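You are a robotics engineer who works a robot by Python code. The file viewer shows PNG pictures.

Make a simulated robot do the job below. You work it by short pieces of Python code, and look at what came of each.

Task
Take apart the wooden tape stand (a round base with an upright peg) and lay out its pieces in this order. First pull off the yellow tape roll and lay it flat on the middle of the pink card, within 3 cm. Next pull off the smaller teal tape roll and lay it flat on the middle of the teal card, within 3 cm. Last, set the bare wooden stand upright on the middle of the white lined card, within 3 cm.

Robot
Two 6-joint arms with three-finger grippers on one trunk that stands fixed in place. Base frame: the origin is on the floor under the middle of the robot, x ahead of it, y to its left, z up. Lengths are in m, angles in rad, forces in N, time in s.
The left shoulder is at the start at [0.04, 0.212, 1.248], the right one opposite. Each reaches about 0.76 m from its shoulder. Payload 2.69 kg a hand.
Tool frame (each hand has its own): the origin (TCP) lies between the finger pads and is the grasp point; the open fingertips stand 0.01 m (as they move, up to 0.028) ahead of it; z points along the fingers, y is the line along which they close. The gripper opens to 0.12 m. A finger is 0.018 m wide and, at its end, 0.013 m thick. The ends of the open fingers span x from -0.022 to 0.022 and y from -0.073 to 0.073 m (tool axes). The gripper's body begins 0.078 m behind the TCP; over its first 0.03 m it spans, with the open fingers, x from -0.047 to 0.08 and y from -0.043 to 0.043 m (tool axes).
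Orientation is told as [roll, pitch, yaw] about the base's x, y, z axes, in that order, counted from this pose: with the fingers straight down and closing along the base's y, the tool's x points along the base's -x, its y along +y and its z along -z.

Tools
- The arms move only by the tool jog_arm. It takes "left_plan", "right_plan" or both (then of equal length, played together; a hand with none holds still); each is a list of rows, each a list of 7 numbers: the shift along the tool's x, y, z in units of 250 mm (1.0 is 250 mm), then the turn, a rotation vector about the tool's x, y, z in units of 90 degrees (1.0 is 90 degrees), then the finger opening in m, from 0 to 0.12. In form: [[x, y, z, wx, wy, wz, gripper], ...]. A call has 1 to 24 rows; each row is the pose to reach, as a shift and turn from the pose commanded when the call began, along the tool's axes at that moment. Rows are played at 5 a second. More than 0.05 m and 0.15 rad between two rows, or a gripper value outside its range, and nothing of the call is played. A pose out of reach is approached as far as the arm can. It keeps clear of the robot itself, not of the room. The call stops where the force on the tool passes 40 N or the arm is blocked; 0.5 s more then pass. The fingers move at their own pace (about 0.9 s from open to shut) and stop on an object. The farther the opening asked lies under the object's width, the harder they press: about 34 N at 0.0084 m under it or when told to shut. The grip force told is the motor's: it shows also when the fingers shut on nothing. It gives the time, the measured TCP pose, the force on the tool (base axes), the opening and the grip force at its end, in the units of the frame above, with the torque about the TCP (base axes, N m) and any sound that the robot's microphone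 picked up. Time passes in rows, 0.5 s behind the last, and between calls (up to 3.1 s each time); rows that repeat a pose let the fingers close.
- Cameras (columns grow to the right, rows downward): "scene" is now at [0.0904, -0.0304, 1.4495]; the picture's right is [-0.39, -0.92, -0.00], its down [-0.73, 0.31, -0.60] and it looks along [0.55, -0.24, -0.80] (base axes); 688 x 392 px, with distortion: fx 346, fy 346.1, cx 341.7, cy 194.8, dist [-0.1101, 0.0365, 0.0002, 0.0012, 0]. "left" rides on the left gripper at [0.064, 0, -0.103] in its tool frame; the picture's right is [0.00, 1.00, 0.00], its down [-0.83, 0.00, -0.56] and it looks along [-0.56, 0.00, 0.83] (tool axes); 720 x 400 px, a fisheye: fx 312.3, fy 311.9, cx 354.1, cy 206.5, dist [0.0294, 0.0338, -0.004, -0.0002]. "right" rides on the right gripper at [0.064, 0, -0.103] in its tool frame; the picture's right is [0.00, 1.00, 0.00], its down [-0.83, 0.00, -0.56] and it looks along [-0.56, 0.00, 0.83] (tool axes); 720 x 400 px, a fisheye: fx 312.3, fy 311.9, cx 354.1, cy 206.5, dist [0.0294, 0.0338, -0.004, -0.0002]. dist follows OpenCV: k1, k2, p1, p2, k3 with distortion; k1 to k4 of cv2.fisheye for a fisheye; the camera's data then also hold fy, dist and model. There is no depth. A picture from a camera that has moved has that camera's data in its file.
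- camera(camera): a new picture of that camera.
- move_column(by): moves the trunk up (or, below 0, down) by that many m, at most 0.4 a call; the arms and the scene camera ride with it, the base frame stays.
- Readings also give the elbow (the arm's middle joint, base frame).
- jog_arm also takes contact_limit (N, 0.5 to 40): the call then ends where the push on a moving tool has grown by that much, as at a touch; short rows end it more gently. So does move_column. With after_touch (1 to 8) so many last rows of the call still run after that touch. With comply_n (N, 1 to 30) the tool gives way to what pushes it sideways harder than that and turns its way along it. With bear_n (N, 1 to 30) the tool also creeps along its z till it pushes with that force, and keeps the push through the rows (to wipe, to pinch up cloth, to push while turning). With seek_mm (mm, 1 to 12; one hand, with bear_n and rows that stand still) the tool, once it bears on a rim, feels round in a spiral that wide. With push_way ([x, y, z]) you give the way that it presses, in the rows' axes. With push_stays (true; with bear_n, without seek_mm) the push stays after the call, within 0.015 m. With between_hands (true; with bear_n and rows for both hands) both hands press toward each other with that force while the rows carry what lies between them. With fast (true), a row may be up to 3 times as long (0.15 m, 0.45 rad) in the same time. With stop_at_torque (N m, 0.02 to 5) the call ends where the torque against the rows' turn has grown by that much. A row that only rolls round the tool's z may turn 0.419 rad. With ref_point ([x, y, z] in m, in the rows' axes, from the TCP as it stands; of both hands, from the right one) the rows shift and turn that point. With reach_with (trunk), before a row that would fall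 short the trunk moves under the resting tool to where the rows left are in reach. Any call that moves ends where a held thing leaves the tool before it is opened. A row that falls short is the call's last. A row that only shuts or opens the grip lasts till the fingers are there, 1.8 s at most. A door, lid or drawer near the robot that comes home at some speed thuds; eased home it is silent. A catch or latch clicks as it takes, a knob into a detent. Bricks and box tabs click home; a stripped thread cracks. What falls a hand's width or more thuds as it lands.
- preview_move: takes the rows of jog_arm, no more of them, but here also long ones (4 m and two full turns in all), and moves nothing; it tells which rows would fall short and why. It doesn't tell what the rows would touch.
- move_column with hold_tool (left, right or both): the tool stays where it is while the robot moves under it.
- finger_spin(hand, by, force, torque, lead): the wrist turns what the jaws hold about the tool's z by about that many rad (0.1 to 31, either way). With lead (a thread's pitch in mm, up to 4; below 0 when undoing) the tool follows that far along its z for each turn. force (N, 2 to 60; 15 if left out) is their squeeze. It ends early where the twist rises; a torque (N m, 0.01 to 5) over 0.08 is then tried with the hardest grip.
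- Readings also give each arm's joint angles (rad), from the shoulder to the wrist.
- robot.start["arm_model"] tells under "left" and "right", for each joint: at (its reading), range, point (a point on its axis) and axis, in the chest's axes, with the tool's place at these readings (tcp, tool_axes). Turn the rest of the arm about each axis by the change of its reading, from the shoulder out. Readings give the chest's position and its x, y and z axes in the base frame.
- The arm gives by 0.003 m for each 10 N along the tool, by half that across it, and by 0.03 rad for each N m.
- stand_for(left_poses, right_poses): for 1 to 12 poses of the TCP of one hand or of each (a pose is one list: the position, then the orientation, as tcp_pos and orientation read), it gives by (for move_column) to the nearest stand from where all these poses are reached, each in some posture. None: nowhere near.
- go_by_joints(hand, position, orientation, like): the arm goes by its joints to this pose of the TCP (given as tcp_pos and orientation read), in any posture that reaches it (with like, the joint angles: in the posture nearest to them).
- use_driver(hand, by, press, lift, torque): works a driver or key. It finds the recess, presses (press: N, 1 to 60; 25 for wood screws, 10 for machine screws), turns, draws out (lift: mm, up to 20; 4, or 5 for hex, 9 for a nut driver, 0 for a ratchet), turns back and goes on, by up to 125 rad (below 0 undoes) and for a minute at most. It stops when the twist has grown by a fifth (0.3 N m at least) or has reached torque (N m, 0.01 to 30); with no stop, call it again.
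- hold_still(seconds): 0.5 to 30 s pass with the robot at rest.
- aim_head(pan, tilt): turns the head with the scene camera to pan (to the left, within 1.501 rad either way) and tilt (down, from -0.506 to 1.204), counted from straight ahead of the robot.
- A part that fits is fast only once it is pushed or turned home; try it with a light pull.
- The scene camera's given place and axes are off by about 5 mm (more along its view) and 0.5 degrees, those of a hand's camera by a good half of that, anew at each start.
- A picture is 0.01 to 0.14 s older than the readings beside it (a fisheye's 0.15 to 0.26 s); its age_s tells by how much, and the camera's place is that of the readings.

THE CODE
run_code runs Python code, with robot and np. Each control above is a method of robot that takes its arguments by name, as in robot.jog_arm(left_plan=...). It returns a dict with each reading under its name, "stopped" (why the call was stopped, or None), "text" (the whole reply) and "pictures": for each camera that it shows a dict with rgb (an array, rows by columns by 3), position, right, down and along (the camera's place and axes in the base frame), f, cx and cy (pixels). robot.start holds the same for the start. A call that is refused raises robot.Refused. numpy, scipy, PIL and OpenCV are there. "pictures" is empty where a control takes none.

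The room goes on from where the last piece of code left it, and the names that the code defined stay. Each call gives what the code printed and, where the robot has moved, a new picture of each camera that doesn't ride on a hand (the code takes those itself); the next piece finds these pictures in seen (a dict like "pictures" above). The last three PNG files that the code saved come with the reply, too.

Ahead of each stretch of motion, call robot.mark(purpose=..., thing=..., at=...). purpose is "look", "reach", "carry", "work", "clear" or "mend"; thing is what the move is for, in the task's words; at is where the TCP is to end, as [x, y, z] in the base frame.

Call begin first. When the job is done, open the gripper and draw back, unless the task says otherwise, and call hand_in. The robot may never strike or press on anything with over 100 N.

Request:
begin()

```text
The code runs in /workdir/runs/start0.
t: 0.0
left_tcp_pos: [0.5515, 0.2123, 0.9389]
left_orientation: [0.0, 0.0, -0.001]
left_contact_force: [-0.1, 0.6, -0.2]
left_moment: [0.02, 0.03, -0.02]
left_gripper_width: 0.1201
left_grasp_force: 0.1
left_joint angles: [1.087, 0.0, 0.0, 0.695, 0.0, -1.782, 0.0]
left_elbow: [0.3161, 0.2102, 1.1346]
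right_tcp_pos: [0.2758, -0.3965, 1.0859]
right_orientation: [0.0, 0.0, -0.001]
right_contact_force: [-0.1, 0.5, 0.6]
right_moment: [0.0, 0.01, 0.0]
right_gripper_width: 0.12
right_grasp_force: 0.0
right_joint angles: [0.244, 1.567, 0.0, 2.157, -1.436, 1.777, -2.541]
right_elbow: [0.0671, -0.5021, 1.2545]
trunk travel left (down, up): [-0.376, 0.122]
chest position: [0.0006, -0.0002, 1.249]
chest axes: [[1.0, 0.0002, -0.0002], [-0.0002, 1.0, 0.0001], [0.0002, -0.0001, 1.0]]
head pan, tilt: [-0.407, 0.923]
at 0 s; pictures: scene
```

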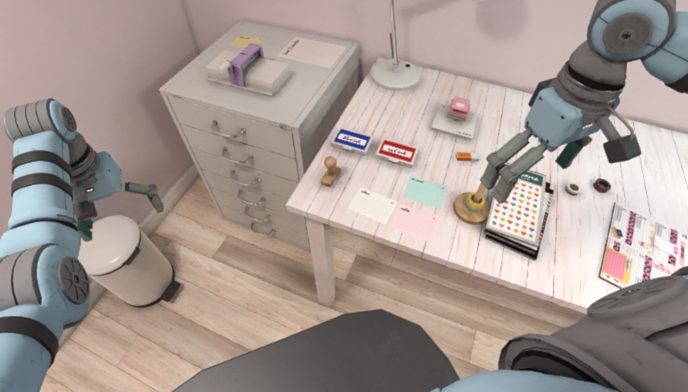

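```python
from PIL import Image
import cv2
print(robot.start.keys())
print(robot.start['arm_model'])
def save(p,name,box=None,s=1):
    im=Image.fromarray(p['rgb'])
    if box: im=im.crop(box)
    if s!=1: im=im.resize((int(im.width*s),int(im.height*s)),Image.BICUBIC)
    im.save(name)
S0=robot.start['pictures']['scene']
print({k:v for k,v in S0.items() if k!='rgb'})
save(S0,'s0.png',(320,130,580,280),5)
R0=robot.camera(camera='right')['pictures']['right']
print({k:v for k,v in R0.items() if k!='rgb'})
save(R0,'r0.png',None,2)
```

```text
dict_keys(['stopped', 'text', 't', 'left_tcp_pos', 'left_orientation', 'left_contact_force', 'left_moment', 'left_gripper_width', 'left_grasp_force', 'left_joint angles', 'left_elbow', 'right_tcp_pos', 'right_orientation', 'right_contact_force', 'right_moment', 'right_gripper_width', 'right_grasp_force', 'right_joint angles', 'right_elbow', 'trunk travel left (down, up)', 'chest position', 'chest axes', 'head pan, tilt', 'pictures', 'arm_model'])
{'left': {'at': [1.08751, 0.00017, 0.0, 0.69447, 0.00017, -1.78198, 0.00035], 'range': [[-1.15192, 2.96706], [-0.40143, 2.56563], [0.0, 0.0], [0.03491, 2.51327], [-2.86234, 2.86234], [-2.00713, 2.00713], [-3.00197, 3.00197]], 'point': [[0.0398, 0.1476, 0.0001], [0.0398, 0.2122, 0.0001], [0.1176, 0.2122, -0.0408], [0.3122, 0.2122, -0.1116], [0.3928, 0.2123, -0.1226], [0.5516, 0.2123, -0.0885], [0.5516, 0.2123, -0.1435]], 'axis': [[0.0, -1.0, 0.0001], [0.4646, 0.0001, 0.8855], [0.0, 0.0, 0.0], [0.0001, -1.0, 0.0001], [-0.9777, -0.0001, -0.2098], [0.0, -1.0, 0.0003], [-0.0002, 0.0003, 1.0]], 'slides': [False, False, False, False, False, False, False], 'tcp': [0.5516, 0.2122, -0.3089], 'tool_axes': [[-1.0, -0.0004, -0.0002], [-0.0004, 1.0, -0.0003], [0.0002, -0.0003, -1.0]]}, 'right': {'at': [0.24522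, 1.56731, 0.0, 2.15758, -1.43658, 1.7764, -2.54085], 'range': [[-1.15192, 2.96706], [-0.40143, 2.56563], [0.0, 0.0], [0.03491, 2.51327], [-2.86234, 2.86234], [-2.00713, 2.00713], [-3.00197, 3.00197]], 'point': [[0.0398, -0.1472, 0.0001], [0.0398, -0.2119, 0.0001], [0.0398, -0.2998, -0.0001], [0.0669, -0.505, 0.0059], [0.1435, -0.4858, 0.0252], [0.2747, -0.3958, 0.0583], [0.2747, -0.3959, 0.0033]], 'axis': [[0.0, -1.0, 0.0001], [-0.9701, 0.0, -0.2429], [0.0, 0.0, 0.0], [-0.2429, -0.0033, 0.9701], [0.8074, 0.5537, 0.204], [-0.5654, 0.8248, -0.0009], [0.0004, -0.0008, -1.0]], 'slides': [False, False, False, False, False, False, False], 'tcp': [0.2747, -0.396, -0.1621], 'tool_axes': [[-1.0, -0.0002, -0.0004], [-0.0002, 1.0, -0.0008], [0.0004, -0.0008, -1.0]]}}
{'position': array([ 0.0904, -0.0304,  1.4495]), 'right': array([-3.947e-01, -9.188e-01, -1.000e-04]), 'down': array([-0.7327,  0.3148, -0.6033]), 'along': array([ 0.5543, -0.2381, -0.7975]), 'f': 346.0, 'cx': 341.7, 'cy': 194.8, 'fy': 346.1, 'dist': array([-0.1101,  0.0365,  0.0002,  0.0012,  0.    ]), 'model': 'radial', 'age_s': 0.049}
{'position': array([ 0.2128, -0.3971,  1.19  ]), 'right': array([-0.0055,  1.    , -0.    ]), 'down': array([0.83  , 0.0046, 0.5577]), 'along': array([ 0.5577,  0.003 , -0.83  ]), 'f': 312.3, 'cx': 354.1, 'cy': 206.5, 'fy': 311.9, 'dist': array([ 0.0294,  0.0338, -0.004 , -0.0002]), 'model': 'fisheye', 'age_s': 0.238}
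at 0 s; pictures: s0.png, r0.png
```

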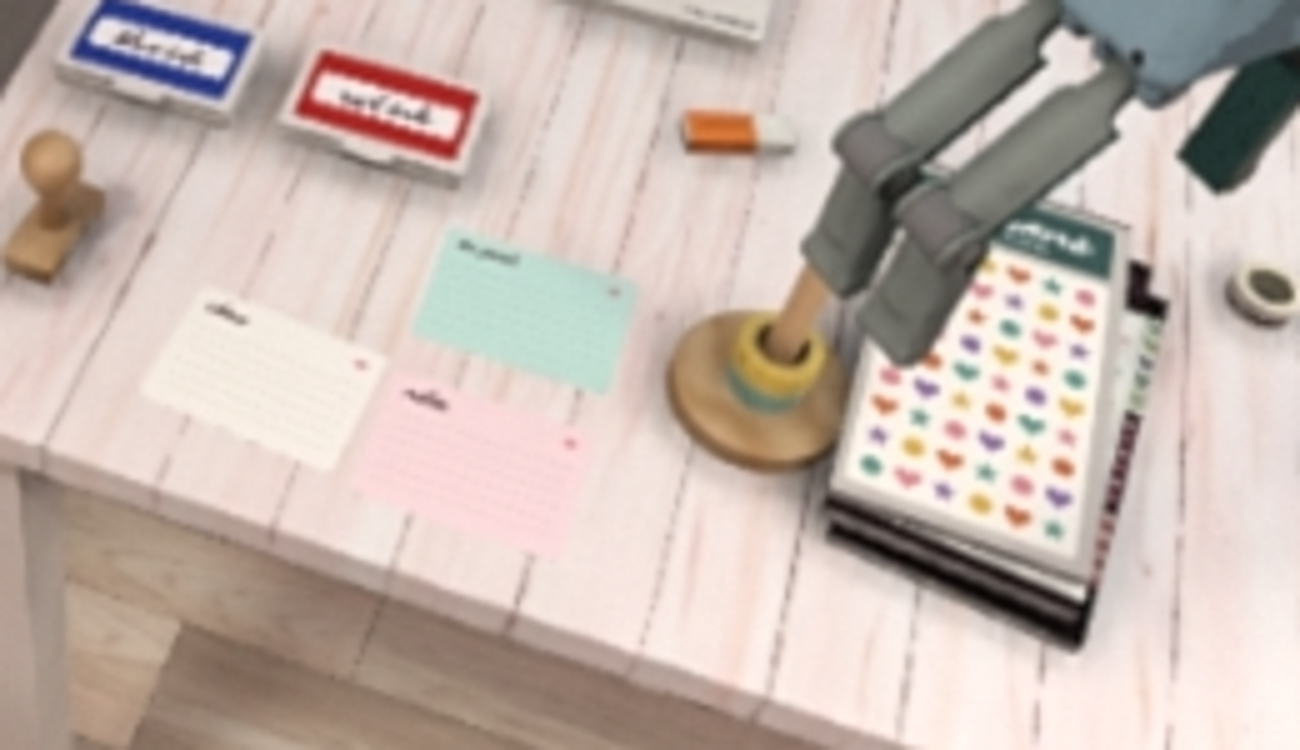

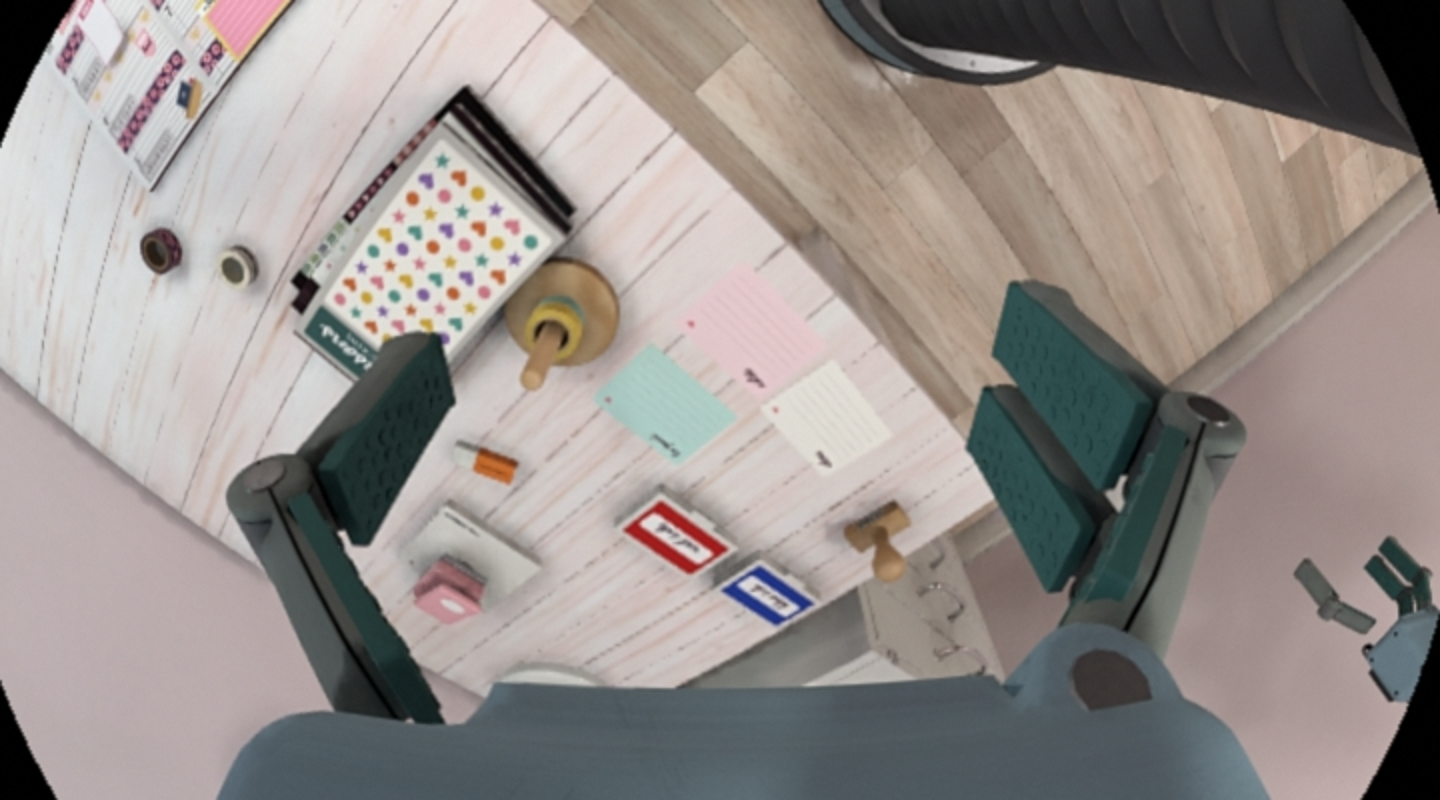

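```python
def ray(p,u,v):
    K=np.array([[p['f'],0,p['cx']],[0,p.get('fy',p['f']),p['cy']],[0,0,1.]])
    pt=np.array([[[u,v]]],float)
    if p['model']=='fisheye': n=cv2.fisheye.undistortPoints(pt,K,np.array(p['dist'],float))[0,0]
    else: n=cv2.undistortPoints(pt,K,np.array(p['dist'],float))[0,0]
    d=n[0]*np.array(p['right'])+n[1]*np.array(p['down'])+np.array(p['along'])
    return np.array(p['position']),d/np.linalg.norm(d)
def proj(p,X):
    X=np.atleast_2d(np.array(X,float))-p['position']
    c=np.stack([X@p['right'],X@p['down'],X@p['along']],1)
    K=np.array([[p['f'],0,p['cx']],[0,p.get('fy',p['f']),p['cy']],[0,0,1.]])
    if p['model']=='fisheye': o=cv2.fisheye.projectPoints(c[None],np.zeros(3),np.zeros(3),K,np.array(p['dist'],float))[0][0]
    else: o=cv2.projectPoints(c,np.zeros(3),np.zeros(3),K,np.array(p['dist'],float))[0][:,0]
    return o
def onz(p,u,v,z):
    o,d=ray(p,u,v); return o+d*(z-o[2])/d[2]
def tri(*obs):
    A=np.zeros((3,3));b=np.zeros(3);L=[]
    for p,u,v in obs:
        o,d=ray(p,u,v);M=np.eye(3)-np.outer(d,d);A+=M;b+=M@o;L.append((o,M))
    X=np.linalg.solve(A,b)
    return X,[float(np.linalg.norm(M@(X-o))) for o,M in L]
np.set_printoptions(precision=4,suppress=True)
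save(R0,'r0.png',(230,110,460,250),6)
save(R0,'r0b.png',(240,115,330,205),10)
save(S0,'s0b.png',(440,165,510,235),12)
```

```text
at 0 s; pictures: r0.png, r0b.png, s0b.png
```

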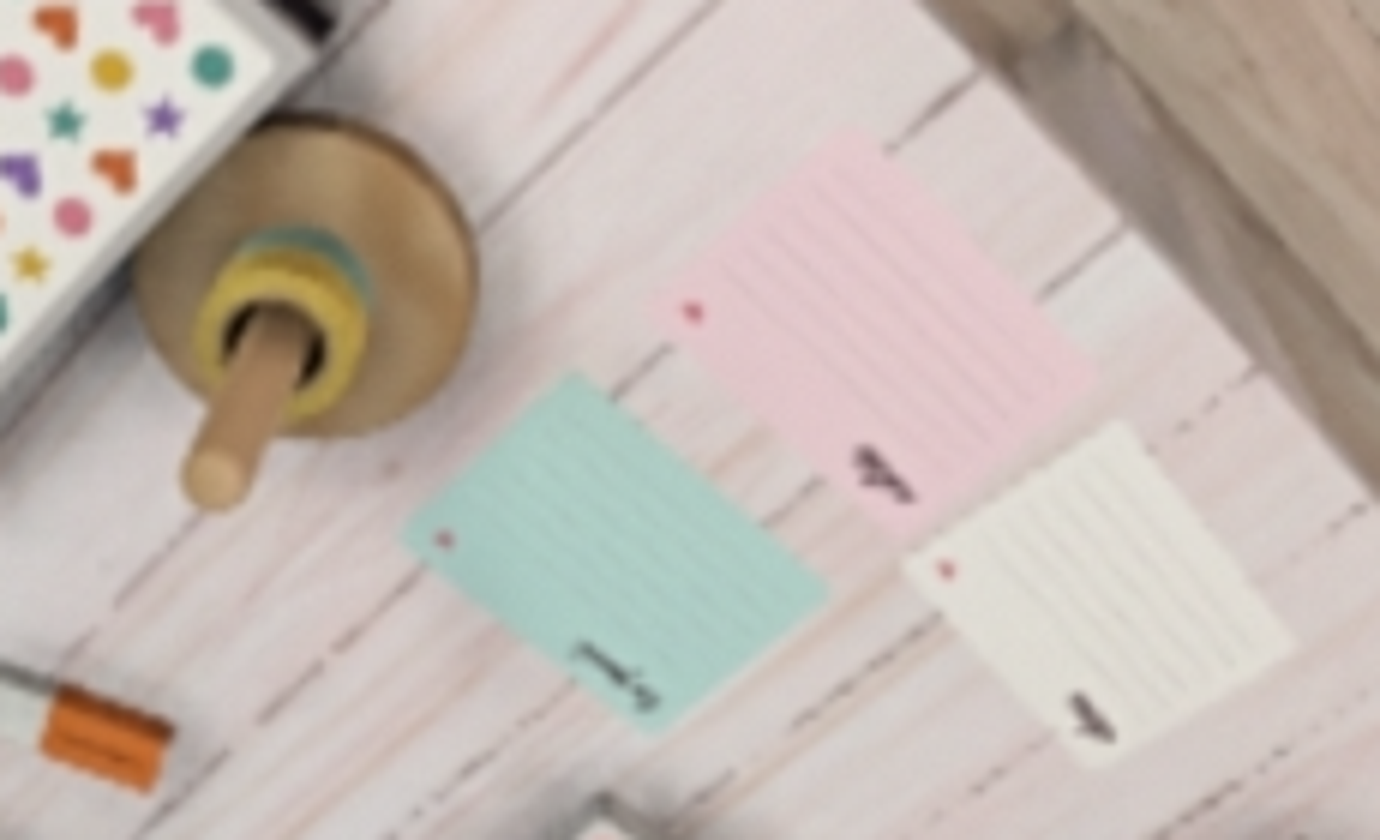

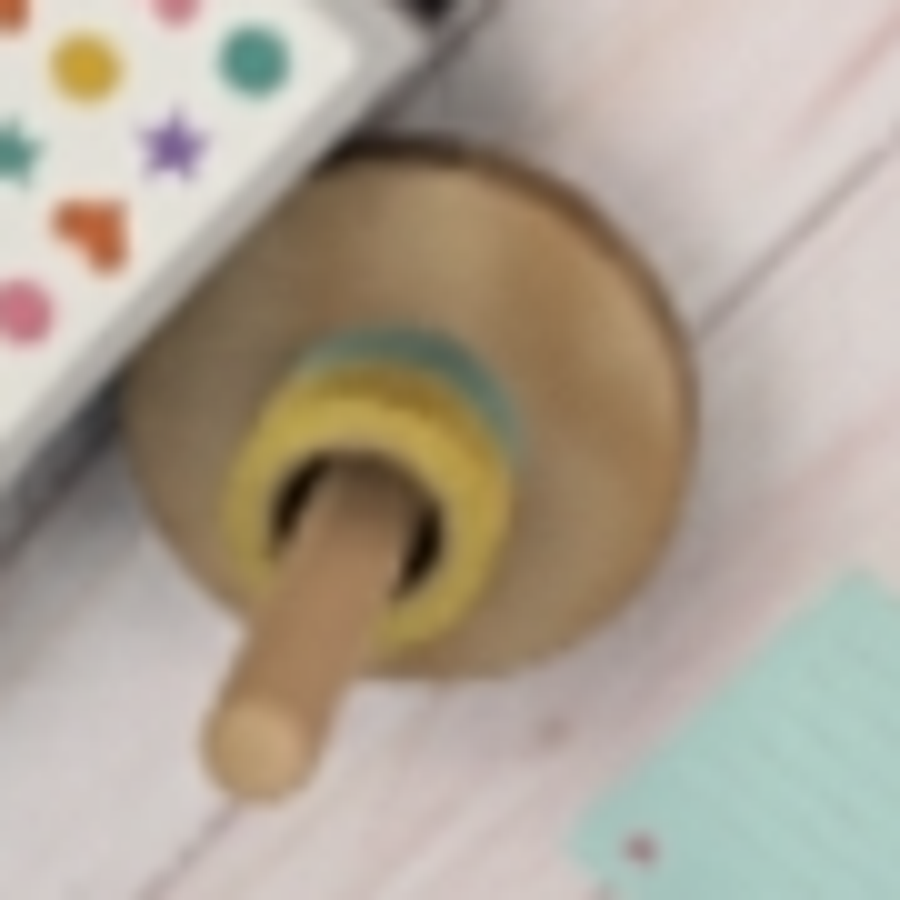

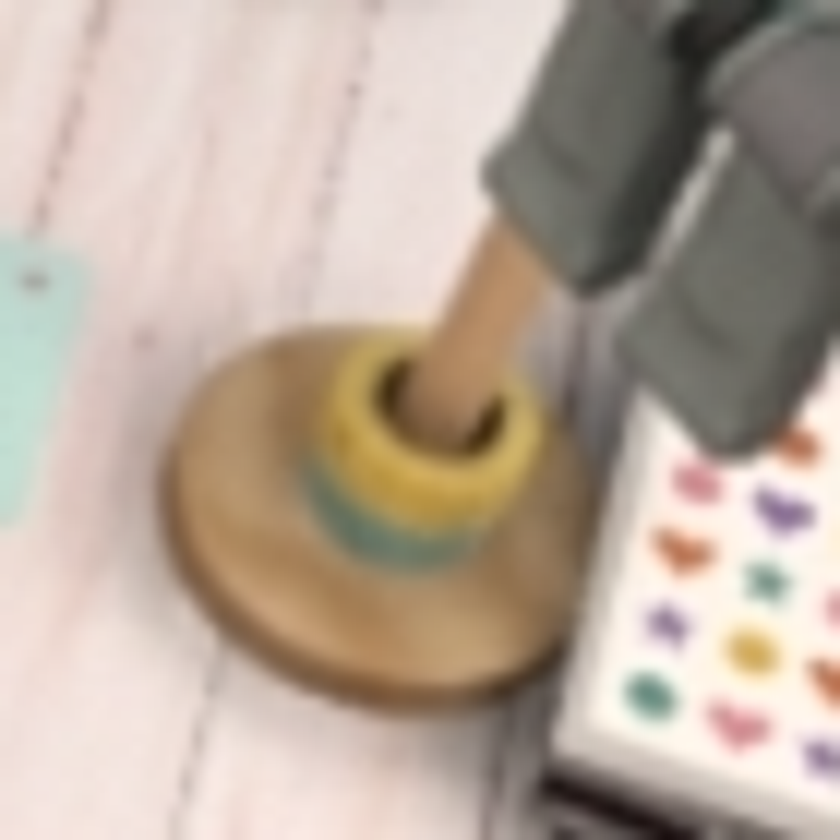

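```python
def sc(x,y,x0=320,y0=130,s=5): return (S0,x0+x/s-.5,y0+y/s-.5)
def rc(x,y,x0=230,y0=110,s=6): return (R0,x0+x/s-.5,y0+y/s-.5)
pairs={'teal_heart':((614,292),(445,541)),'pink_heart':((570,442),(693,312)),'white_heart':((361,364),(947,570)),
'tealA':((449,226),(652,741)),'tealB':((640,274),(397,538)),'tealC':((609,396),(574,368)),'tealD':((411,335),(833,592)),
'whA':((204,285),(1096,773)),'whB':((388,349),(902,565)),'whC':((331,472),(1120,418)),'whD':((140,392),(1299,644)),
'pinkA':((391,370),(901,541)),'pinkB':((597,424),(643,306)),'pinkC':((559,559),(851,119)),'pinkD':((348,490),(1104,376))}
for k,(a,b) in pairs.items(): print(k,*tri(sc(*a),rc(*b)))
sb=lambda x,y: sc(x,y,440,165,12); rb=lambda x,y: rc(x,y,240,115,10)
print('book dot teal',tri(sb(651,695),rb(254,61)))
print('book dot yel',tri(sb(752,654),rb(87,68)))
print('book dot pink',tri(sb(698,482),rb(20,314)))
print('yellow top centre',tri(sb(439,405),rb(357,527)))
print('base top centre',tri(sb(385,505),rb(403,418)))
```

```text
teal_heart [ 0.485  -0.4777  0.7658] [6.840602463006678e-05, 6.840602463019515e-05]
pink_heart [ 0.4182 -0.4098  0.762 ] [3.954876742745214e-05, 3.9548767427332926e-05]
white_heart [ 0.4992 -0.3404  0.759 ] [0.0009594344447930248, 0.0009594344447930536]
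tealA [ 0.5576 -0.4234  0.7624] [0.0009699039037007618, 0.0009699039037005244]
tealB [ 0.4815 -0.4895  0.7745] [0.0026615559798139165, 0.002661555979813894]
tealC [ 0.4323 -0.4402  0.765 ] [0.00035405190698484566, 0.00035405190698507193]
tealD [ 0.5055 -0.3718  0.7597] [0.0002778500403536274, 0.000277850040353534]
whA [ 0.5739 -0.2899  0.7588] [0.0018359711319215447, 0.001835971131921392]
whB [ 0.4962 -0.3536  0.7648] [0.002972971605813833, 0.0029729716058137785]
whC [ 0.4492 -0.2973  0.7603] [0.0004585446088791644, 0.00045854460887912433]
whD [ 0.5271 -0.2338  0.757 ] [0.0019036827271327657, 0.0019036827271328453]
pinkA [ 0.4915 -0.3534  0.7565] [0.0010596867337971222, 0.0010596867337970678]
pinkB [ 0.415  -0.4219  0.7706] [0.002315472532241298, 0.002315472532241288]
pinkC [ 0.3664 -0.3714  0.7608] [0.000267374376766174, 0.00026737437676595786]
pinkD [ 0.4394 -0.3019  0.7555] [0.0006346770350287286, 0.0006346770350288211]
book dot teal (array([ 0.3403, -0.5179,  0.7886]), [0.001765907384088841, 0.001765907384088893])
book dot yel (array([ 0.3396, -0.5417,  0.7896]), [0.0019951378934988037, 0.0019951378934987074])
book dot pink (array([ 0.3753, -0.5559,  0.7927]), [0.001525779647200334, 0.0015257796472003813])
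yellow top centre (array([ 0.4017, -0.5046,  0.8117]), [0.0006251000332941829, 0.000625100033294098])
base top centre (array([ 0.4026, -0.5058,  0.7752]), [8.052868534397845e-05, 8.05286853439197e-05])
at 0 s; pictures: none, as the robot has not moved
```

```python
ZT=0.760
cards={}
for n in ['teal','wh','pink']:
    a=np.array([onz(*sc(*pairs[n+k][0]),ZT) for k in 'ABCD']); b=np.array([onz(*rc(*pairs[n+k][1]),ZT) for k in 'ABCD'])
    print(n,a.mean(0),b.mean(0),np.linalg.norm(b-np.roll(b,1,0),axis=1)); cards[n]=(a.mean(0)+b.mean(0))/2
o,d=ray(*rb(256,750))
for z in np.arange(0.84,0.92,0.01): print(round(z,3),o+d*(z-o[2])/d[2])
def overlay(p,circles,box,s,name,pts=[]):
    im=np.array(Image.fromarray(p['rgb']).crop(box).resize(((box[2]-box[0])*s,(box[3]-box[1])*s),Image.BICUBIC))
    t=np.linspace(0,2*np.pi,90)
    for (x,y,z,r,col) in circles:
        uv=proj(p,np.stack([x+r*np.cos(t),y+r*np.sin(t),z+0*t],1))
        uv=(uv+.5-np.array(box[:2]))*s
        cv2.polylines(im,[uv.round().astype(np.int32)],True,col,1,cv2.LINE_AA)
    for X in pts:
        uv=(proj(p,X)[0]+.5-np.array(box[:2]))*s
        cv2.drawMarker(im,tuple(int(v) for v in uv.round()),(255,0,0),cv2.MARKER_CROSS,14,1)
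    Image.fromarray(im).save(name)
C=[(0.402,-0.505,0.774,0.046,(255,0,0)),(0.402,-0.505,0.760,0.046,(255,0,255)),(0.402,-0.505,0.81,0.021,(0,0,255)),(0.402,-0.505,0.81,0.0125,(0,0,255)),(0.402,-0.505,0.792,0.021,(0,255,255)),(0.402,-0.505,0.774,0.019,(0,255,0)),(0.402,-0.505,0.88,0.007,(0,0,0))]
overlay(R0,C,(240,115,330,205),10,'r0b.png'); overlay(S0,C,(440,165,510,235),12,'s0b.png')
```

```text
teal [ 0.4984 -0.4352  0.76  ] [ 0.4965 -0.432   0.76  ] [0.0742 0.0986 0.0733 0.098 ]
wh [ 0.5138 -0.2945  0.76  ] [ 0.5095 -0.2939  0.76  ] [0.073  0.0976 0.073  0.0964]
pink [ 0.4294 -0.3632  0.76  ] [ 0.4272 -0.3626  0.76  ] [0.0725 0.0984 0.072  0.0975]
0.84 [ 0.4212 -0.5148  0.84  ]
0.85 [ 0.4153 -0.5115  0.85  ]
0.86 [ 0.4093 -0.5081  0.86  ]
0.87 [ 0.4034 -0.5047  0.87  ]
0.88 [ 0.3974 -0.5014  0.88  ]
0.89 [ 0.3915 -0.498   0.89  ]
0.9 [ 0.3855 -0.4946  0.9   ]
0.91 [ 0.3796 -0.4913  0.91  ]
0.92 [ 0.3736 -0.4879  0.92  ]
at 0 s; pictures: r0b.png, s0b.png
```

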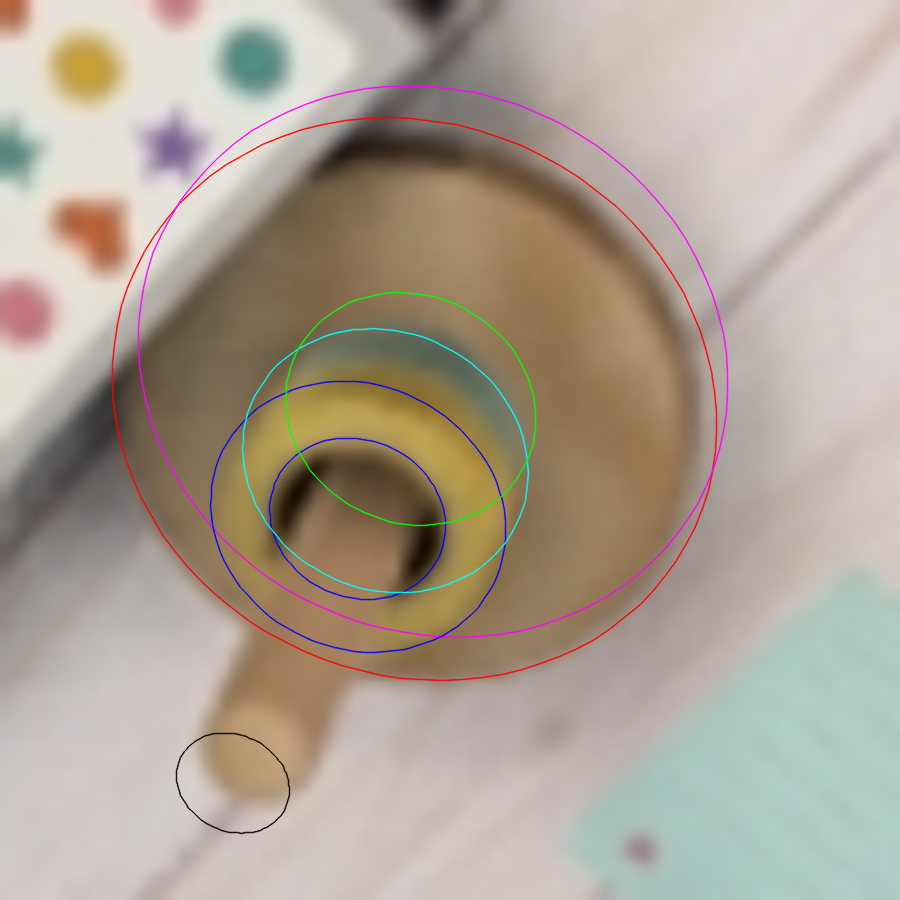

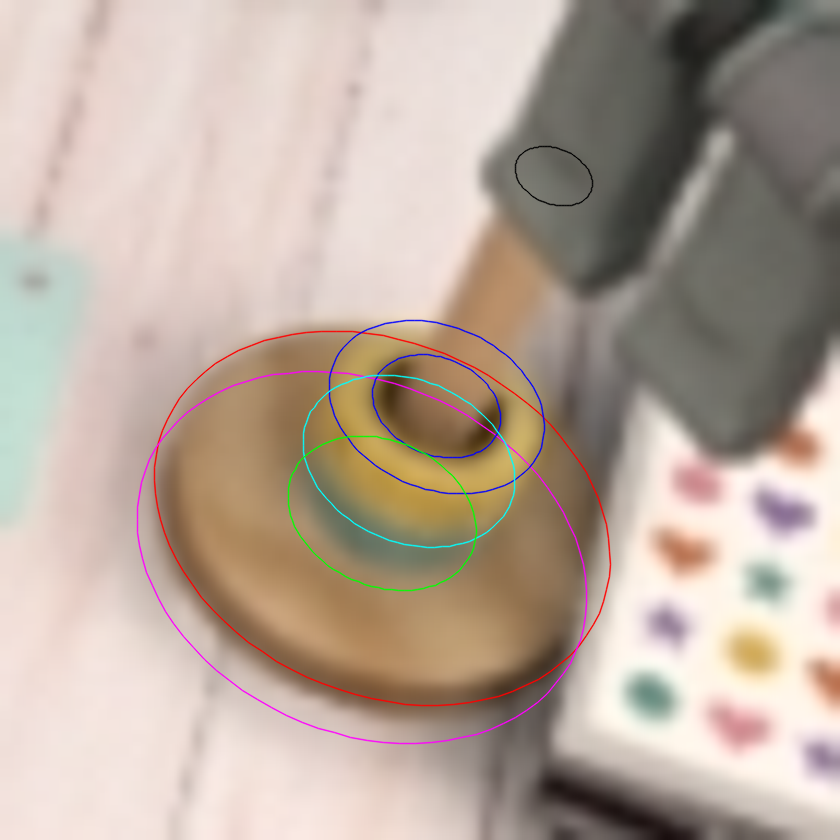

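```python
from scipy.spatial.transform import Rotation as Rot, Slerp
from scipy.optimize import least_squares
R_BASE=np.diag([-1.,1,-1])
def Rof(rpy): return Rot.from_euler('xyz',rpy).as_matrix()@R_BASE
AM=robot.start['arm_model']['right']
def fk(q,chest=np.array([0.0006,-0.0002,1.249])):
    R=np.eye(3);t=np.zeros(3);pts=[]
    for i in range(7):
        a=np.array(AM['axis'][i]);p=np.array(AM['point'][i]); pts.append(R@p+t+chest)
        if np.linalg.norm(a)<.5: continue
        Ri=Rot.from_rotvec(a/np.linalg.norm(a)*(q[i]-AM['at'][i])).as_matrix()
        t=R@(p-Ri@p)+t;R=R@Ri
    return R@np.array(AM['tcp'])+t+chest,R@np.array(AM['tool_axes']).T,pts
def ik(P,R,q0,chest=np.array([0.0006,-0.0002,1.249])):
    def f(q):
        p,r,_=fk(q,chest); return np.r_[p-P,0.3*Rot.from_matrix(r@R.T).as_rotvec(),q[2]]
    s=least_squares(f,q0); return s.x,np.linalg.norm(s.fun)
q0=np.array(AM['at'])
for yaw in [0,0.4,0.75]:
    q=q0
    for P in [(0.34,-0.45,1.0),(0.402,-0.505,0.92),(0.402,-0.505,0.80),(0.428,-0.363,0.92),(0.428,-0.363,0.79),(0.497,-0.433,0.79),(0.511,-0.294,0.86)]:
        q,e=ik(np.array(P),Rof([0,0,yaw]),q); print(yaw,P,q.round(2),round(e,4),fk(q)[2][3].round(3))
# book edge
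for uv in [(430,45),(0,510)]: print(onz(*rb(*uv),0.79))
```

```text
0 (0.34, -0.45, 1.0) [ 0.38  1.04  0.    1.76 -2.02  2.04 -2.96] 0.0 [ 0.121 -0.466  1.123]
0 (0.402, -0.505, 0.92) [ 0.61  0.78  0.    1.15 -2.5   1.86 -3.45] 0.0 [ 0.183 -0.418  1.094]
0 (0.402, -0.505, 0.8) [ 0.62  0.64 -0.    0.71 -2.63  1.45 -3.61] 0.0 [ 0.2   -0.386  1.073]
0 (0.428, -0.363, 0.92) [ 0.58  0.46  0.    1.49 -2.7   2.08 -3.18] 0.0 [ 0.208 -0.342  1.045]
0 (0.428, -0.363, 0.79) [ 0.48  0.37  0.    1.13 -2.82  1.64 -3.3 ] 0.0 [ 0.192 -0.317  1.02 ]
0 (0.497, -0.433, 0.79) [ 0.98  0.41  0.    0.21 -2.91  1.2  -3.56] 0.0215 [ 0.279 -0.328  1.122]
0 (0.511, -0.294, 0.86) [ 0.83  0.18 -0.    0.87 -3.02  1.71 -3.26] 0.0 [ 0.273 -0.263  1.076]
0.4 (0.34, -0.45, 1.0) [ 0.38  1.04  0.    1.76 -2.02  2.04 -3.36] 0.0 [ 0.121 -0.466  1.123]
0.4 (0.402, -0.505, 0.92) [ 0.61  0.78  0.    1.15 -2.5   1.86 -3.85] 0.0 [ 0.183 -0.418  1.094]
0.4 (0.402, -0.505, 0.8) [ 0.62  0.64  0.    0.71 -2.63  1.45 -4.01] 0.0 [ 0.2   -0.386  1.073]
0.4 (0.428, -0.363, 0.92) [ 0.58  0.46 -0.    1.49 -2.7   2.08 -3.58] 0.0 [ 0.208 -0.342  1.045]
0.4 (0.428, -0.363, 0.79) [ 0.48  0.37  0.    1.13 -2.82  1.64 -3.7 ] 0.0 [ 0.192 -0.317  1.02 ]
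0.4 (0.497, -0.433, 0.79) [ 0.98  0.41 -0.    0.21 -2.91  1.2  -3.96] 0.0215 [ 0.279 -0.328  1.122]
0.4 (0.511, -0.294, 0.86) [ 1.43  0.17 -0.   -0.45 -3.11  0.98 -3.72] 0.0 [ 0.331 -0.26   1.236]
0.75 (0.34, -0.45, 1.0) [ 0.38  1.04  0.    1.76 -2.02  2.04 -3.71] 0.0 [ 0.121 -0.466  1.123]
0.75 (0.402, -0.505, 0.92) [ 0.61  0.78  0.    1.15 -2.5   1.86 -4.2 ] 0.0 [ 0.183 -0.418  1.094]
0.75 (0.402, -0.505, 0.8) [ 0.62  0.64  0.    0.71 -2.63  1.45 -4.36] 0.0 [ 0.2   -0.386  1.073]
0.75 (0.428, -0.363, 0.92) [ 0.58  0.46 -0.    1.49 -2.7   2.08 -3.93] 0.0 [ 0.208 -0.342  1.045]
0.75 (0.428, -0.363, 0.79) [ 0.48  0.37  0.    1.13 -2.82  1.64 -4.05] 0.0 [ 0.192 -0.317  1.02 ]
0.75 (0.497, -0.433, 0.79) [ 0.98  0.41  0.    0.21 -2.91  1.2  -4.31] 0.0215 [ 0.279 -0.328  1.122]
0.75 (0.511, -0.294, 0.86) [ 0.83  0.18  0.    0.87 -3.02  1.71 -4.01] 0.0 [ 0.273 -0.263  1.075]
[ 0.3403 -0.4926  0.79  ]
[ 0.4093 -0.5657  0.79  ]
at 0 s; pictures: none, as the robot has not moved
```

```python
cur={'P':np.array(robot.start['right_tcp_pos']),'R':Rof(robot.start['right_orientation'])}
def row(P,R,g):
    d=cur['R'].T@(np.array(P)-cur['P'])/0.25
    w=Rot.from_matrix(cur['R'].T@R).as_rotvec()/(np.pi/2)
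    return [*map(float,d),*map(float,w),float(g)]
print(robot.preview_move(right_plan=[row((0.402,-0.505,0.92),Rof([0,0,0.6]),0.07)])['text'])
print(robot.preview_move(right_plan=[row(P,Rof([0,0,-2.1]),0.07) for P in [(0.402,-0.505,0.92),(0.402,-0.505,0.80),(0.402,-0.505,0.91),(0.428,-0.363,0.79),(0.497,-0.433,0.79),(0.511,-0.294,0.86)]])['text'])
print(robot.stand_for(right_poses=[[*P,0,0,0.6] for P in [(0.402,-0.505,0.92),(0.402,-0.505,0.80),(0.428,-0.363,0.79),(0.497,-0.433,0.785),(0.511,-0.294,0.85),(0.511,-0.294,0.92)]])['text'])
for dz in [0,-0.03,-0.05]:
    ch=np.array([0.0006,-0.0002,1.249+dz])
    for P in [(0.402,-0.505,0.92),(0.402,-0.505,0.80),(0.415,-0.43,0.9),(0.428,-0.363,0.85),(0.428,-0.363,0.79),(0.497,-0.433,0.785),(0.511,-0.294,0.86),(0.511,-0.294,0.92)]:
        q,e=ik(np.array(P),Rof([0,0,0.6]),np.array([0.6,0.6,0,1.1,0.5,-1.7,-0.9]),ch); print(dz,P,q.round(2),round(e,4))
q1,e=ik(np.array((0.402,-0.505,0.92)),Rof([0,0,0.6]),np.array([0.6,0.6,0,1.1,0.5,-1.7,-0.9]))
for s in np.linspace(0,1,11): print(fk(q0+(q1-q0)*s)[0])
print('lamp',onz(S0,397,72,0.78))
L0=robot.camera(camera='left')['pictures']['left']; save(L0,'l0.png',None,2)
```

```text
right hand would fall short: row 1 (row 1: joint 6 at its end (1 is at the shoulder); short by 0.151 m and 0.384 rad; another posture of the arm reaches the last pose; with reach_with the robot looks for a place from which the rows are in reach)
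right hand would fall short: row 5, 6 (row 5: joint 4 at its end (1 is at the shoulder); short by 0.037 m and 0.0 rad; another posture of the arm reaches the last pose; with reach_with the robot looks for a place from which the rows are in reach)
by: None
0 (0.402, -0.505, 0.92) [ 0.61  0.78 -0.    1.15  0.64 -1.86 -0.91] 0.0
0 (0.402, -0.505, 0.8) [ 0.62  0.64 -0.    0.71  0.51 -1.45 -1.07] 0.0
0 (0.415, -0.43, 0.9) [ 0.54  0.62  0.    1.34  0.56 -1.93 -0.74] 0.0
0 (0.428, -0.363, 0.85) [ 0.5   0.41 -0.    1.34  0.38 -1.86 -0.7 ] 0.0
0 (0.428, -0.363, 0.79) [ 0.48  0.37  0.    1.13  0.32 -1.64 -0.75] 0.0
0 (0.497, -0.433, 0.785) [ 0.97  0.4  -0.    0.21  0.24 -1.19 -1.02] 0.0233
0 (0.511, -0.294, 0.86) [ 0.83  0.18 -0.    0.87  0.12 -1.71 -0.71] 0.0
0 (0.511, -0.294, 0.92) [ 0.87  0.19  0.    1.04  0.13 -1.92 -0.7 ] 0.0
-0.03 (0.402, -0.505, 0.92) [ 0.65  0.8  -0.    1.2   0.66 -1.94 -0.89] 0.0
-0.03 (0.402, -0.505, 0.8) [ 0.58  0.68  0.    0.87  0.55 -1.57 -1.01] 0.0
-0.03 (0.415, -0.43, 0.9) [ 0.58  0.65  0.    1.4   0.59 -2.01 -0.72] 0.0
-0.03 (0.428, -0.363, 0.85) [ 0.53  0.44 -0.    1.42  0.4  -1.96 -0.67] 0.0
-0.03 (0.428, -0.363, 0.79) [ 0.49  0.39 -0.    1.25  0.35 -1.75 -0.72] 0.0
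-0.03 (0.497, -0.433, 0.785) [ 1.03  0.41  0.    0.21  0.22 -1.26 -1.02] 0.0128
-0.03 (0.511, -0.294, 0.86) [ 0.84  0.18  0.    0.97  0.12 -1.82 -0.71] 0.0
-0.03 (0.511, -0.294, 0.92) [ 0.91  0.19 -0.    1.09  0.13 -2.01 -0.7 ] 0.0
-0.05 (0.402, -0.505, 0.92) [ 0.69  0.82 -0.    1.22  0.67 -2.   -0.88] 0.0
-0.05 (0.402, -0.505, 0.8) [ 0.57  0.7   0.    0.96  0.58 -1.64 -0.98] 0.0
-0.05 (0.415, -0.43, 0.9) [ 0.62  0.66 -0.    1.42  0.61 -2.07 -0.7 ] 0.0
-0.05 (0.428, -0.363, 0.85) [ 0.55  0.45  0.    1.46  0.42 -2.02 -0.65] 0.0
-0.05 (0.428, -0.363, 0.79) [ 0.49  0.41  0.    1.31  0.37 -1.82 -0.71] 0.0
-0.05 (0.497, -0.433, 0.785) [ 1.06  0.42 -0.    0.21  0.21 -1.3  -1.03] 0.0066
-0.05 (0.511, -0.294, 0.86) [ 0.86  0.19  0.    1.02  0.13 -1.89 -0.7 ] 0.0
-0.05 (0.511, -0.294, 0.92) [ 0.94  0.19  0.    1.12  0.13 -2.06 -0.7 ] 0.0
[ 0.2753 -0.3962  1.0869]
[ 0.3386 -0.3202  1.112 ]
[ 0.4029 -0.28    1.1832]
[ 0.4605 -0.2977  1.2711]
[ 0.5043 -0.3729  1.3379]
[ 0.5301 -0.4822  1.3519]
[ 0.5366 -0.5879  1.3013]
[ 0.5247 -0.6527  1.1987]
[ 0.4964 -0.6551  1.0768]
[ 0.4542 -0.5975  0.9742]
[ 0.402 -0.505  0.92 ]
lamp [ 0.9614 -0.6084  0.78  ]
at 0 s; pictures: scene, l0.png
```

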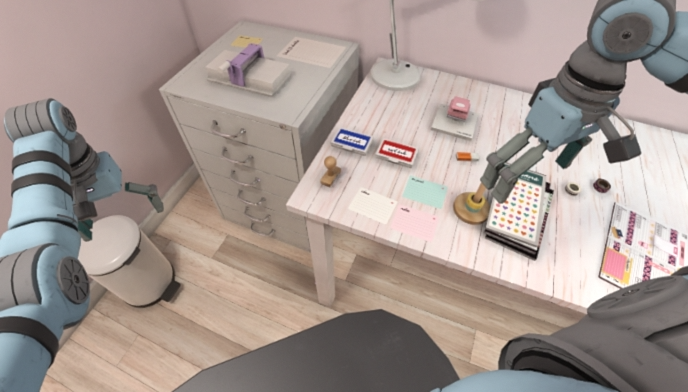

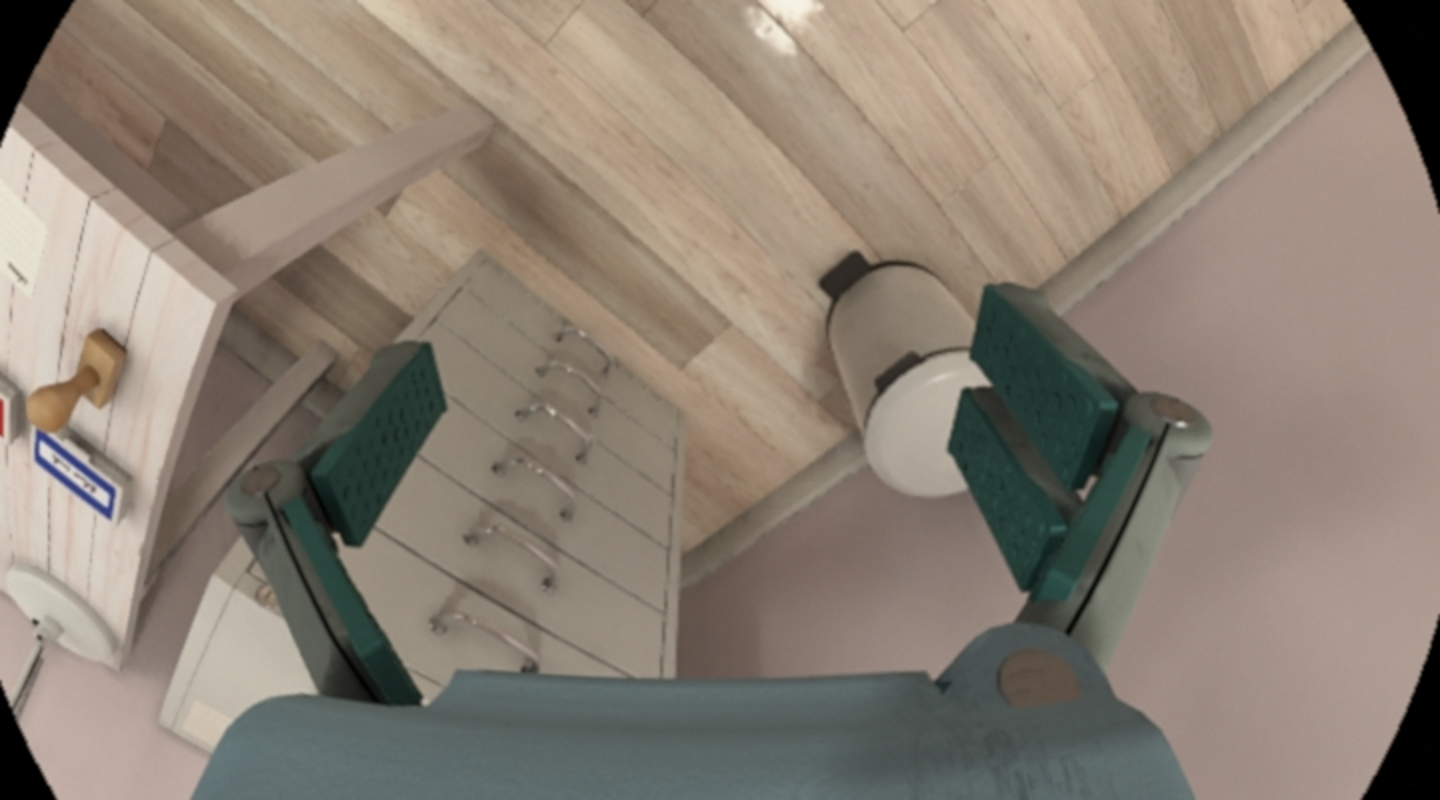

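```python
qa=np.array([0.6,0.6,0,1.1,-2.6,1.7,-1.2])
def Rt(yaw,tilt=0): return Rof([0,0,yaw])@Rot.from_rotvec([0,tilt,0]).as_matrix()
for dz in [-0.08,-0.1,-0.12,-0.14]:
    ch=np.array([0.0006,-0.0002,1.249+dz])
    for P in [(0.497,-0.433,0.79),(0.49,-0.437,0.79)]:
      for tl in [0,0.08]:
        q,e=ik(np.array(P),Rt(-2.3,tl),qa,ch); print(dz,P,tl,q.round(2),round(e,4))
print()
for yaw,tl in [(-2.39,0.15),(-2.8,0.15),(-3.0,0.15),(-2.8,0.2),(-3.0,0.2)]:
  for dz in [0,-0.04]:
    ch=np.array([0.0006,-0.0002,1.249+dz])
    q,e=ik(np.array((0.497,-0.433,0.79)),Rt(yaw,tl),qa,ch); print('teal',dz,yaw,tl,Rt(yaw,tl)[:,2],q.round(2),round(e,4))
for yaw,tl in [(-2.39,0.15),(-2.7,0.15)]:
  for dz in [0,-0.04]:
    ch=np.array([0.0006,-0.0002,1.249+dz])
    for z in (0.8,0.92):
        q,e=ik(np.array((0.402,-0.505,z)),Rt(yaw,tl),qa,ch); print('stand',dz,z,yaw,tl,q.round(2),round(e,4))
print()
for yaw,tl in [(-2.39,0.55),(-2.8,0.55)]:
    for P in [(0.402,-0.505,0.845),(0.511,-0.294,0.845),(0.46,-0.4,0.90)]:
        q,e=ik(np.array(P),Rt(yaw,tl),qa); print('peg',yaw,tl,P,q.round(2),round(e,4))
```

```text
-0.08 (0.497, -0.433, 0.79) 0 [ 1.02  0.44 -0.    0.44 -2.92  1.5  -1.24] 0.0
-0.08 (0.497, -0.433, 0.79) 0.08 [ 0.95  0.48  0.    0.55 -2.8   1.53 -1.24] 0.0
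-0.08 (0.49, -0.437, 0.79) 0 [ 0.96  0.46 -0.    0.55 -2.88  1.56 -1.23] 0.0
-0.08 (0.49, -0.437, 0.79) 0.08 [ 0.9   0.49 -0.    0.63 -2.77  1.57 -1.23] 0.0
-0.1 (0.497, -0.433, 0.79) 0 [ 0.99  0.45 -0.    0.58 -2.9   1.61 -1.21] 0.0
-0.1 (0.497, -0.433, 0.79) 0.08 [ 0.93  0.49  0.    0.66 -2.78  1.62 -1.22] 0.0
-0.1 (0.49, -0.437, 0.79) 0 [ 0.94  0.47  0.    0.66 -2.87  1.65 -1.21] 0.0
-0.1 (0.49, -0.437, 0.79) 0.08 [ 0.89  0.51  0.    0.72 -2.76  1.65 -1.21] 0.0
-0.12 (0.497, -0.433, 0.79) 0 [ 0.98  0.46  0.    0.67 -2.89  1.7  -1.2 ] 0.0
-0.12 (0.497, -0.433, 0.79) 0.08 [ 0.94  0.5   0.    0.74 -2.77  1.7  -1.2 ] 0.0
-0.12 (0.49, -0.437, 0.79) 0 [ 0.94  0.48  0.    0.74 -2.86  1.73 -1.19] 0.0
-0.12 (0.49, -0.437, 0.79) 0.08 [ 0.9   0.52 -0.    0.79 -2.75  1.72 -1.19] 0.0
-0.14 (0.497, -0.433, 0.79) 0 [ 0.99  0.47  0.    0.74 -2.89  1.77 -1.19] 0.0
-0.14 (0.497, -0.433, 0.79) 0.08 [ 0.95  0.51 -0.    0.8  -2.77  1.77 -1.18] 0.0
-0.14 (0.49, -0.437, 0.79) 0 [ 0.95  0.49  0.    0.8  -2.86  1.8  -1.18] 0.0
-0.14 (0.49, -0.437, 0.79) 0.08 [ 0.91  0.53 -0.    0.85 -2.74  1.79 -1.18] 0.0

teal 0 -2.39 0.15 [ 0.1092  0.102  -0.9888] [ 0.95  0.46  0.    0.21 -2.71  1.15 -1.28] 0.0142
teal -0.04 -2.39 0.15 [ 0.1092  0.102  -0.9888] [ 1.03  0.47  0.    0.21 -2.75  1.25 -1.28] 0.0005
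teal 0 -2.8 0.15 [ 0.1408  0.0501 -0.9888] [ 0.95  0.44  0.    0.21 -2.75  1.11 -0.85] 0.0054
teal -0.04 -2.8 0.15 [ 0.1408  0.0501 -0.9888] [ 0.83  0.48  0.    0.6  -2.72  1.38 -0.74] 0.0
teal 0 -3.0 0.15 [ 0.1479  0.0211 -0.9888] [ 0.95  0.43  0.    0.21 -2.78  1.09 -0.63] 0.0021
teal -0.04 -3.0 0.15 [ 0.1479  0.0211 -0.9888] [ 0.79  0.47 -0.    0.68 -2.74  1.39 -0.51] 0.0
teal 0 -2.8 0.2 [ 0.1872  0.0666 -0.9801] [ 0.94  0.46 -0.    0.21 -2.69  1.08 -0.89] 0.0007
teal -0.04 -2.8 0.2 [ 0.1872  0.0666 -0.9801] [ 0.76  0.5   0.    0.7  -2.65  1.38 -0.73] 0.0
teal 0 -3.0 0.2 [ 0.1967  0.028  -0.9801] [ 0.81  0.45  0.    0.47 -2.71  1.17 -0.59] 0.0
teal -0.04 -3.0 0.2 [ 0.1967  0.028  -0.9801] [ 0.72  0.49  0.    0.78 -2.69  1.39 -0.49] 0.0
stand 0 0.8 -2.39 0.15 [ 0.55  0.7  -0.    0.74 -2.41  1.39 -1.28] 0.0
stand 0 0.92 -2.39 0.15 [ 0.52  0.87  0.    1.17 -2.26  1.74 -1.04] 0.0
stand -0.04 0.8 -2.39 0.15 [ 0.5   0.76  0.    0.94 -2.35  1.53 -1.17] 0.0
stand -0.04 0.92 -2.39 0.15 [ 0.58  0.91 -0.    1.23 -2.22  1.84 -0.99] 0.0
stand 0 0.8 -2.7 0.15 [ 0.47  0.71 -0.    0.85 -2.4   1.38 -0.9 ] 0.0
stand 0 0.92 -2.7 0.15 [ 0.47  0.89  0.    1.25 -2.25  1.71 -0.68] 0.0
stand -0.04 0.8 -2.7 0.15 [ 0.44  0.77  0.    1.03 -2.35  1.5  -0.81] 0.0
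stand -0.04 0.92 -2.7 0.15 [ 0.53  0.93  0.    1.31 -2.21  1.81 -0.64] 0.0

peg -2.39 0.55 (0.402, -0.505, 0.845) [ 0.37  0.89  0.    0.81 -1.77  1.32 -1.44] 0.0
peg -2.39 0.55 (0.511, -0.294, 0.845) [ 0.49  0.41 -0.    1.2  -2.35  1.37 -0.91] 0.0
peg -2.39 0.55 (0.46, -0.4, 0.9) [ 0.38  0.77 -0.    1.3  -1.98  1.42 -0.93] 0.0
peg -2.8 0.55 (0.402, -0.505, 0.845) [ 0.05  0.97  0.    1.21 -1.78  1.   -0.78] 0.0
peg -2.8 0.55 (0.511, -0.294, 0.845) [ 0.37  0.35 -0.    1.44 -2.6   1.3  -0.39] 0.0
peg -2.8 0.55 (0.46, -0.4, 0.9) [ 0.23  0.78 -0.    1.57 -2.17  1.28 -0.35] 0.0
at 0 s; pictures: none, as the robot has not moved
```

```python
last=robot.start
def upd(r):
    global last
    last=r
    cur['P']=np.array(r['right_tcp_pos']);cur['R']=Rof(r['right_orientation'])
    print('stopped',r['stopped'],'t',r['t'],'P',r['right_tcp_pos'],'o',r['right_orientation'],'F',r['right_contact_force'],'M',r['right_moment'],'w',r['right_gripper_width'],'gf',r['right_grasp_force'],'q',r['right_joint angles'],'chest',r.get('chest position'))
    for l in r['text'].split('\n'):
        if 'sound' in l.lower() or 'heard' in l.lower(): print(l)
    return r
def ease(n,a=0.2):
    t=np.linspace(0,1,n+1)[1:]; v=1/(1-a)
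    return np.where(t<a,v*t*t/(2*a),np.where(t>1-a,1-v*(1-t)**2/(2*a),v*(t-a/2)))
def check(poses,chest=None,q=None,show=True):
    chest=np.array(last['chest position']) if chest is None else chest
    q=np.array(last['right_joint angles']) if q is None else q
    Pp,Rp=cur['P'],cur['R']
    for P,R,g in poses:
        q,e=ik(np.array(P),R,q,chest)
        if show: print(np.array(P).round(3),round(g,3),'dP %.3f dR %.3f'%(np.linalg.norm(P-Pp),Rot.from_matrix(Rp.T@R).magnitude()),q.round(2),round(e,4))
        Pp,Rp=np.array(P),R
ch=np.array([0.0006,-0.0002,1.199])
RG=Rt(-2.45,0.12)
q1,e=ik(np.array((0.400,-0.507,0.905)),RG,qa,ch)
poses1=[(*fk(q0+(q1-q0)*s,ch)[:2],0.12-0.05*min(1,s*1.5)) for s in ease(21,0.15)]
check(poses1,ch)
save(R0,'a.png',(150,155,250,285),8); save(R0,'b.png',(470,130,590,305),7)
```

```text
[ 0.278 -0.398  1.037] 0.119 dP 0.049 dR 0.022 [ 0.23  1.58  0.    2.15 -1.44  1.76 -2.53] 0.0
[ 0.285 -0.402  1.036] 0.117 dP 0.008 dR 0.070 [ 0.26  1.54 -0.    2.12 -1.47  1.78 -2.48] 0.0
[ 0.296 -0.41   1.035] 0.114 dP 0.013 dR 0.116 [ 0.27  1.51  0.    2.08 -1.5   1.78 -2.41] 0.0
[ 0.309 -0.419  1.033] 0.11 dP 0.016 dR 0.145 [ 0.29  1.48 -0.    2.03 -1.55  1.79 -2.32] 0.0
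[ 0.321 -0.429  1.031] 0.106 dP 0.016 dR 0.146 [ 0.31  1.44 -0.    1.98 -1.6   1.79 -2.23] 0.0
[ 0.332 -0.439  1.027] 0.101 dP 0.015 dR 0.145 [ 0.33  1.4   0.    1.93 -1.64  1.79 -2.14] 0.0
[ 0.342 -0.449  1.023] 0.097 dP 0.015 dR 0.145 [ 0.34  1.36 -0.    1.88 -1.69  1.8  -2.05] 0.0
[ 0.351 -0.458  1.018] 0.093 dP 0.014 dR 0.144 [ 0.36  1.33  0.    1.83 -1.73  1.8  -1.96] 0.0
[ 0.359 -0.467  1.012] 0.089 dP 0.014 dR 0.143 [ 0.38  1.29 -0.    1.77 -1.78  1.81 -1.87] 0.0
[ 0.366 -0.476  1.006] 0.085 dP 0.013 dR 0.142 [ 0.4   1.25 -0.    1.72 -1.83  1.81 -1.78] 0.0
[ 0.372 -0.484  0.998] 0.08 dP 0.013 dR 0.141 [ 0.42  1.22 -0.    1.67 -1.87  1.81 -1.69] 0.0
[ 0.378 -0.491  0.989] 0.076 dP 0.012 dR 0.140 [ 0.44  1.18  0.    1.62 -1.92  1.82 -1.6 ] 0.0
[ 0.383 -0.497  0.98 ] 0.072 dP 0.012 dR 0.138 [ 0.46  1.14  0.    1.57 -1.97  1.82 -1.51] 0.0
[ 0.387 -0.502  0.97 ] 0.07 dP 0.012 dR 0.137 [ 0.47  1.1  -0.    1.52 -2.01  1.83 -1.42] 0.0
[ 0.391 -0.505  0.959] 0.07 dP 0.012 dR 0.135 [ 0.49  1.07  0.    1.46 -2.06  1.83 -1.33] 0.0
[ 0.394 -0.508  0.947] 0.07 dP 0.012 dR 0.134 [ 0.51  1.03 -0.    1.41 -2.1   1.83 -1.25] 0.0
[ 0.396 -0.509  0.935] 0.07 dP 0.012 dR 0.132 [ 0.53  0.99 -0.    1.36 -2.15  1.84 -1.16] 0.0
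[ 0.398 -0.509  0.923] 0.07 dP 0.012 dR 0.129 [ 0.55  0.95  0.    1.31 -2.2   1.84 -1.07] 0.0
[ 0.399 -0.508  0.913] 0.07 dP 0.010 dR 0.101 [ 0.56  0.92 -0.    1.27 -2.23  1.85 -0.99] 0.0
[ 0.4   -0.507  0.907] 0.07 dP 0.006 dR 0.060 [ 0.57  0.91 -0.    1.24 -2.26  1.85 -0.95] 0.0
[ 0.4   -0.507  0.905] 0.07 dP 0.002 dR 0.020 [ 0.57  0.9   0.    1.24 -2.26  1.85 -0.94] 0.0
at 0 s; pictures: a.png, b.png
```

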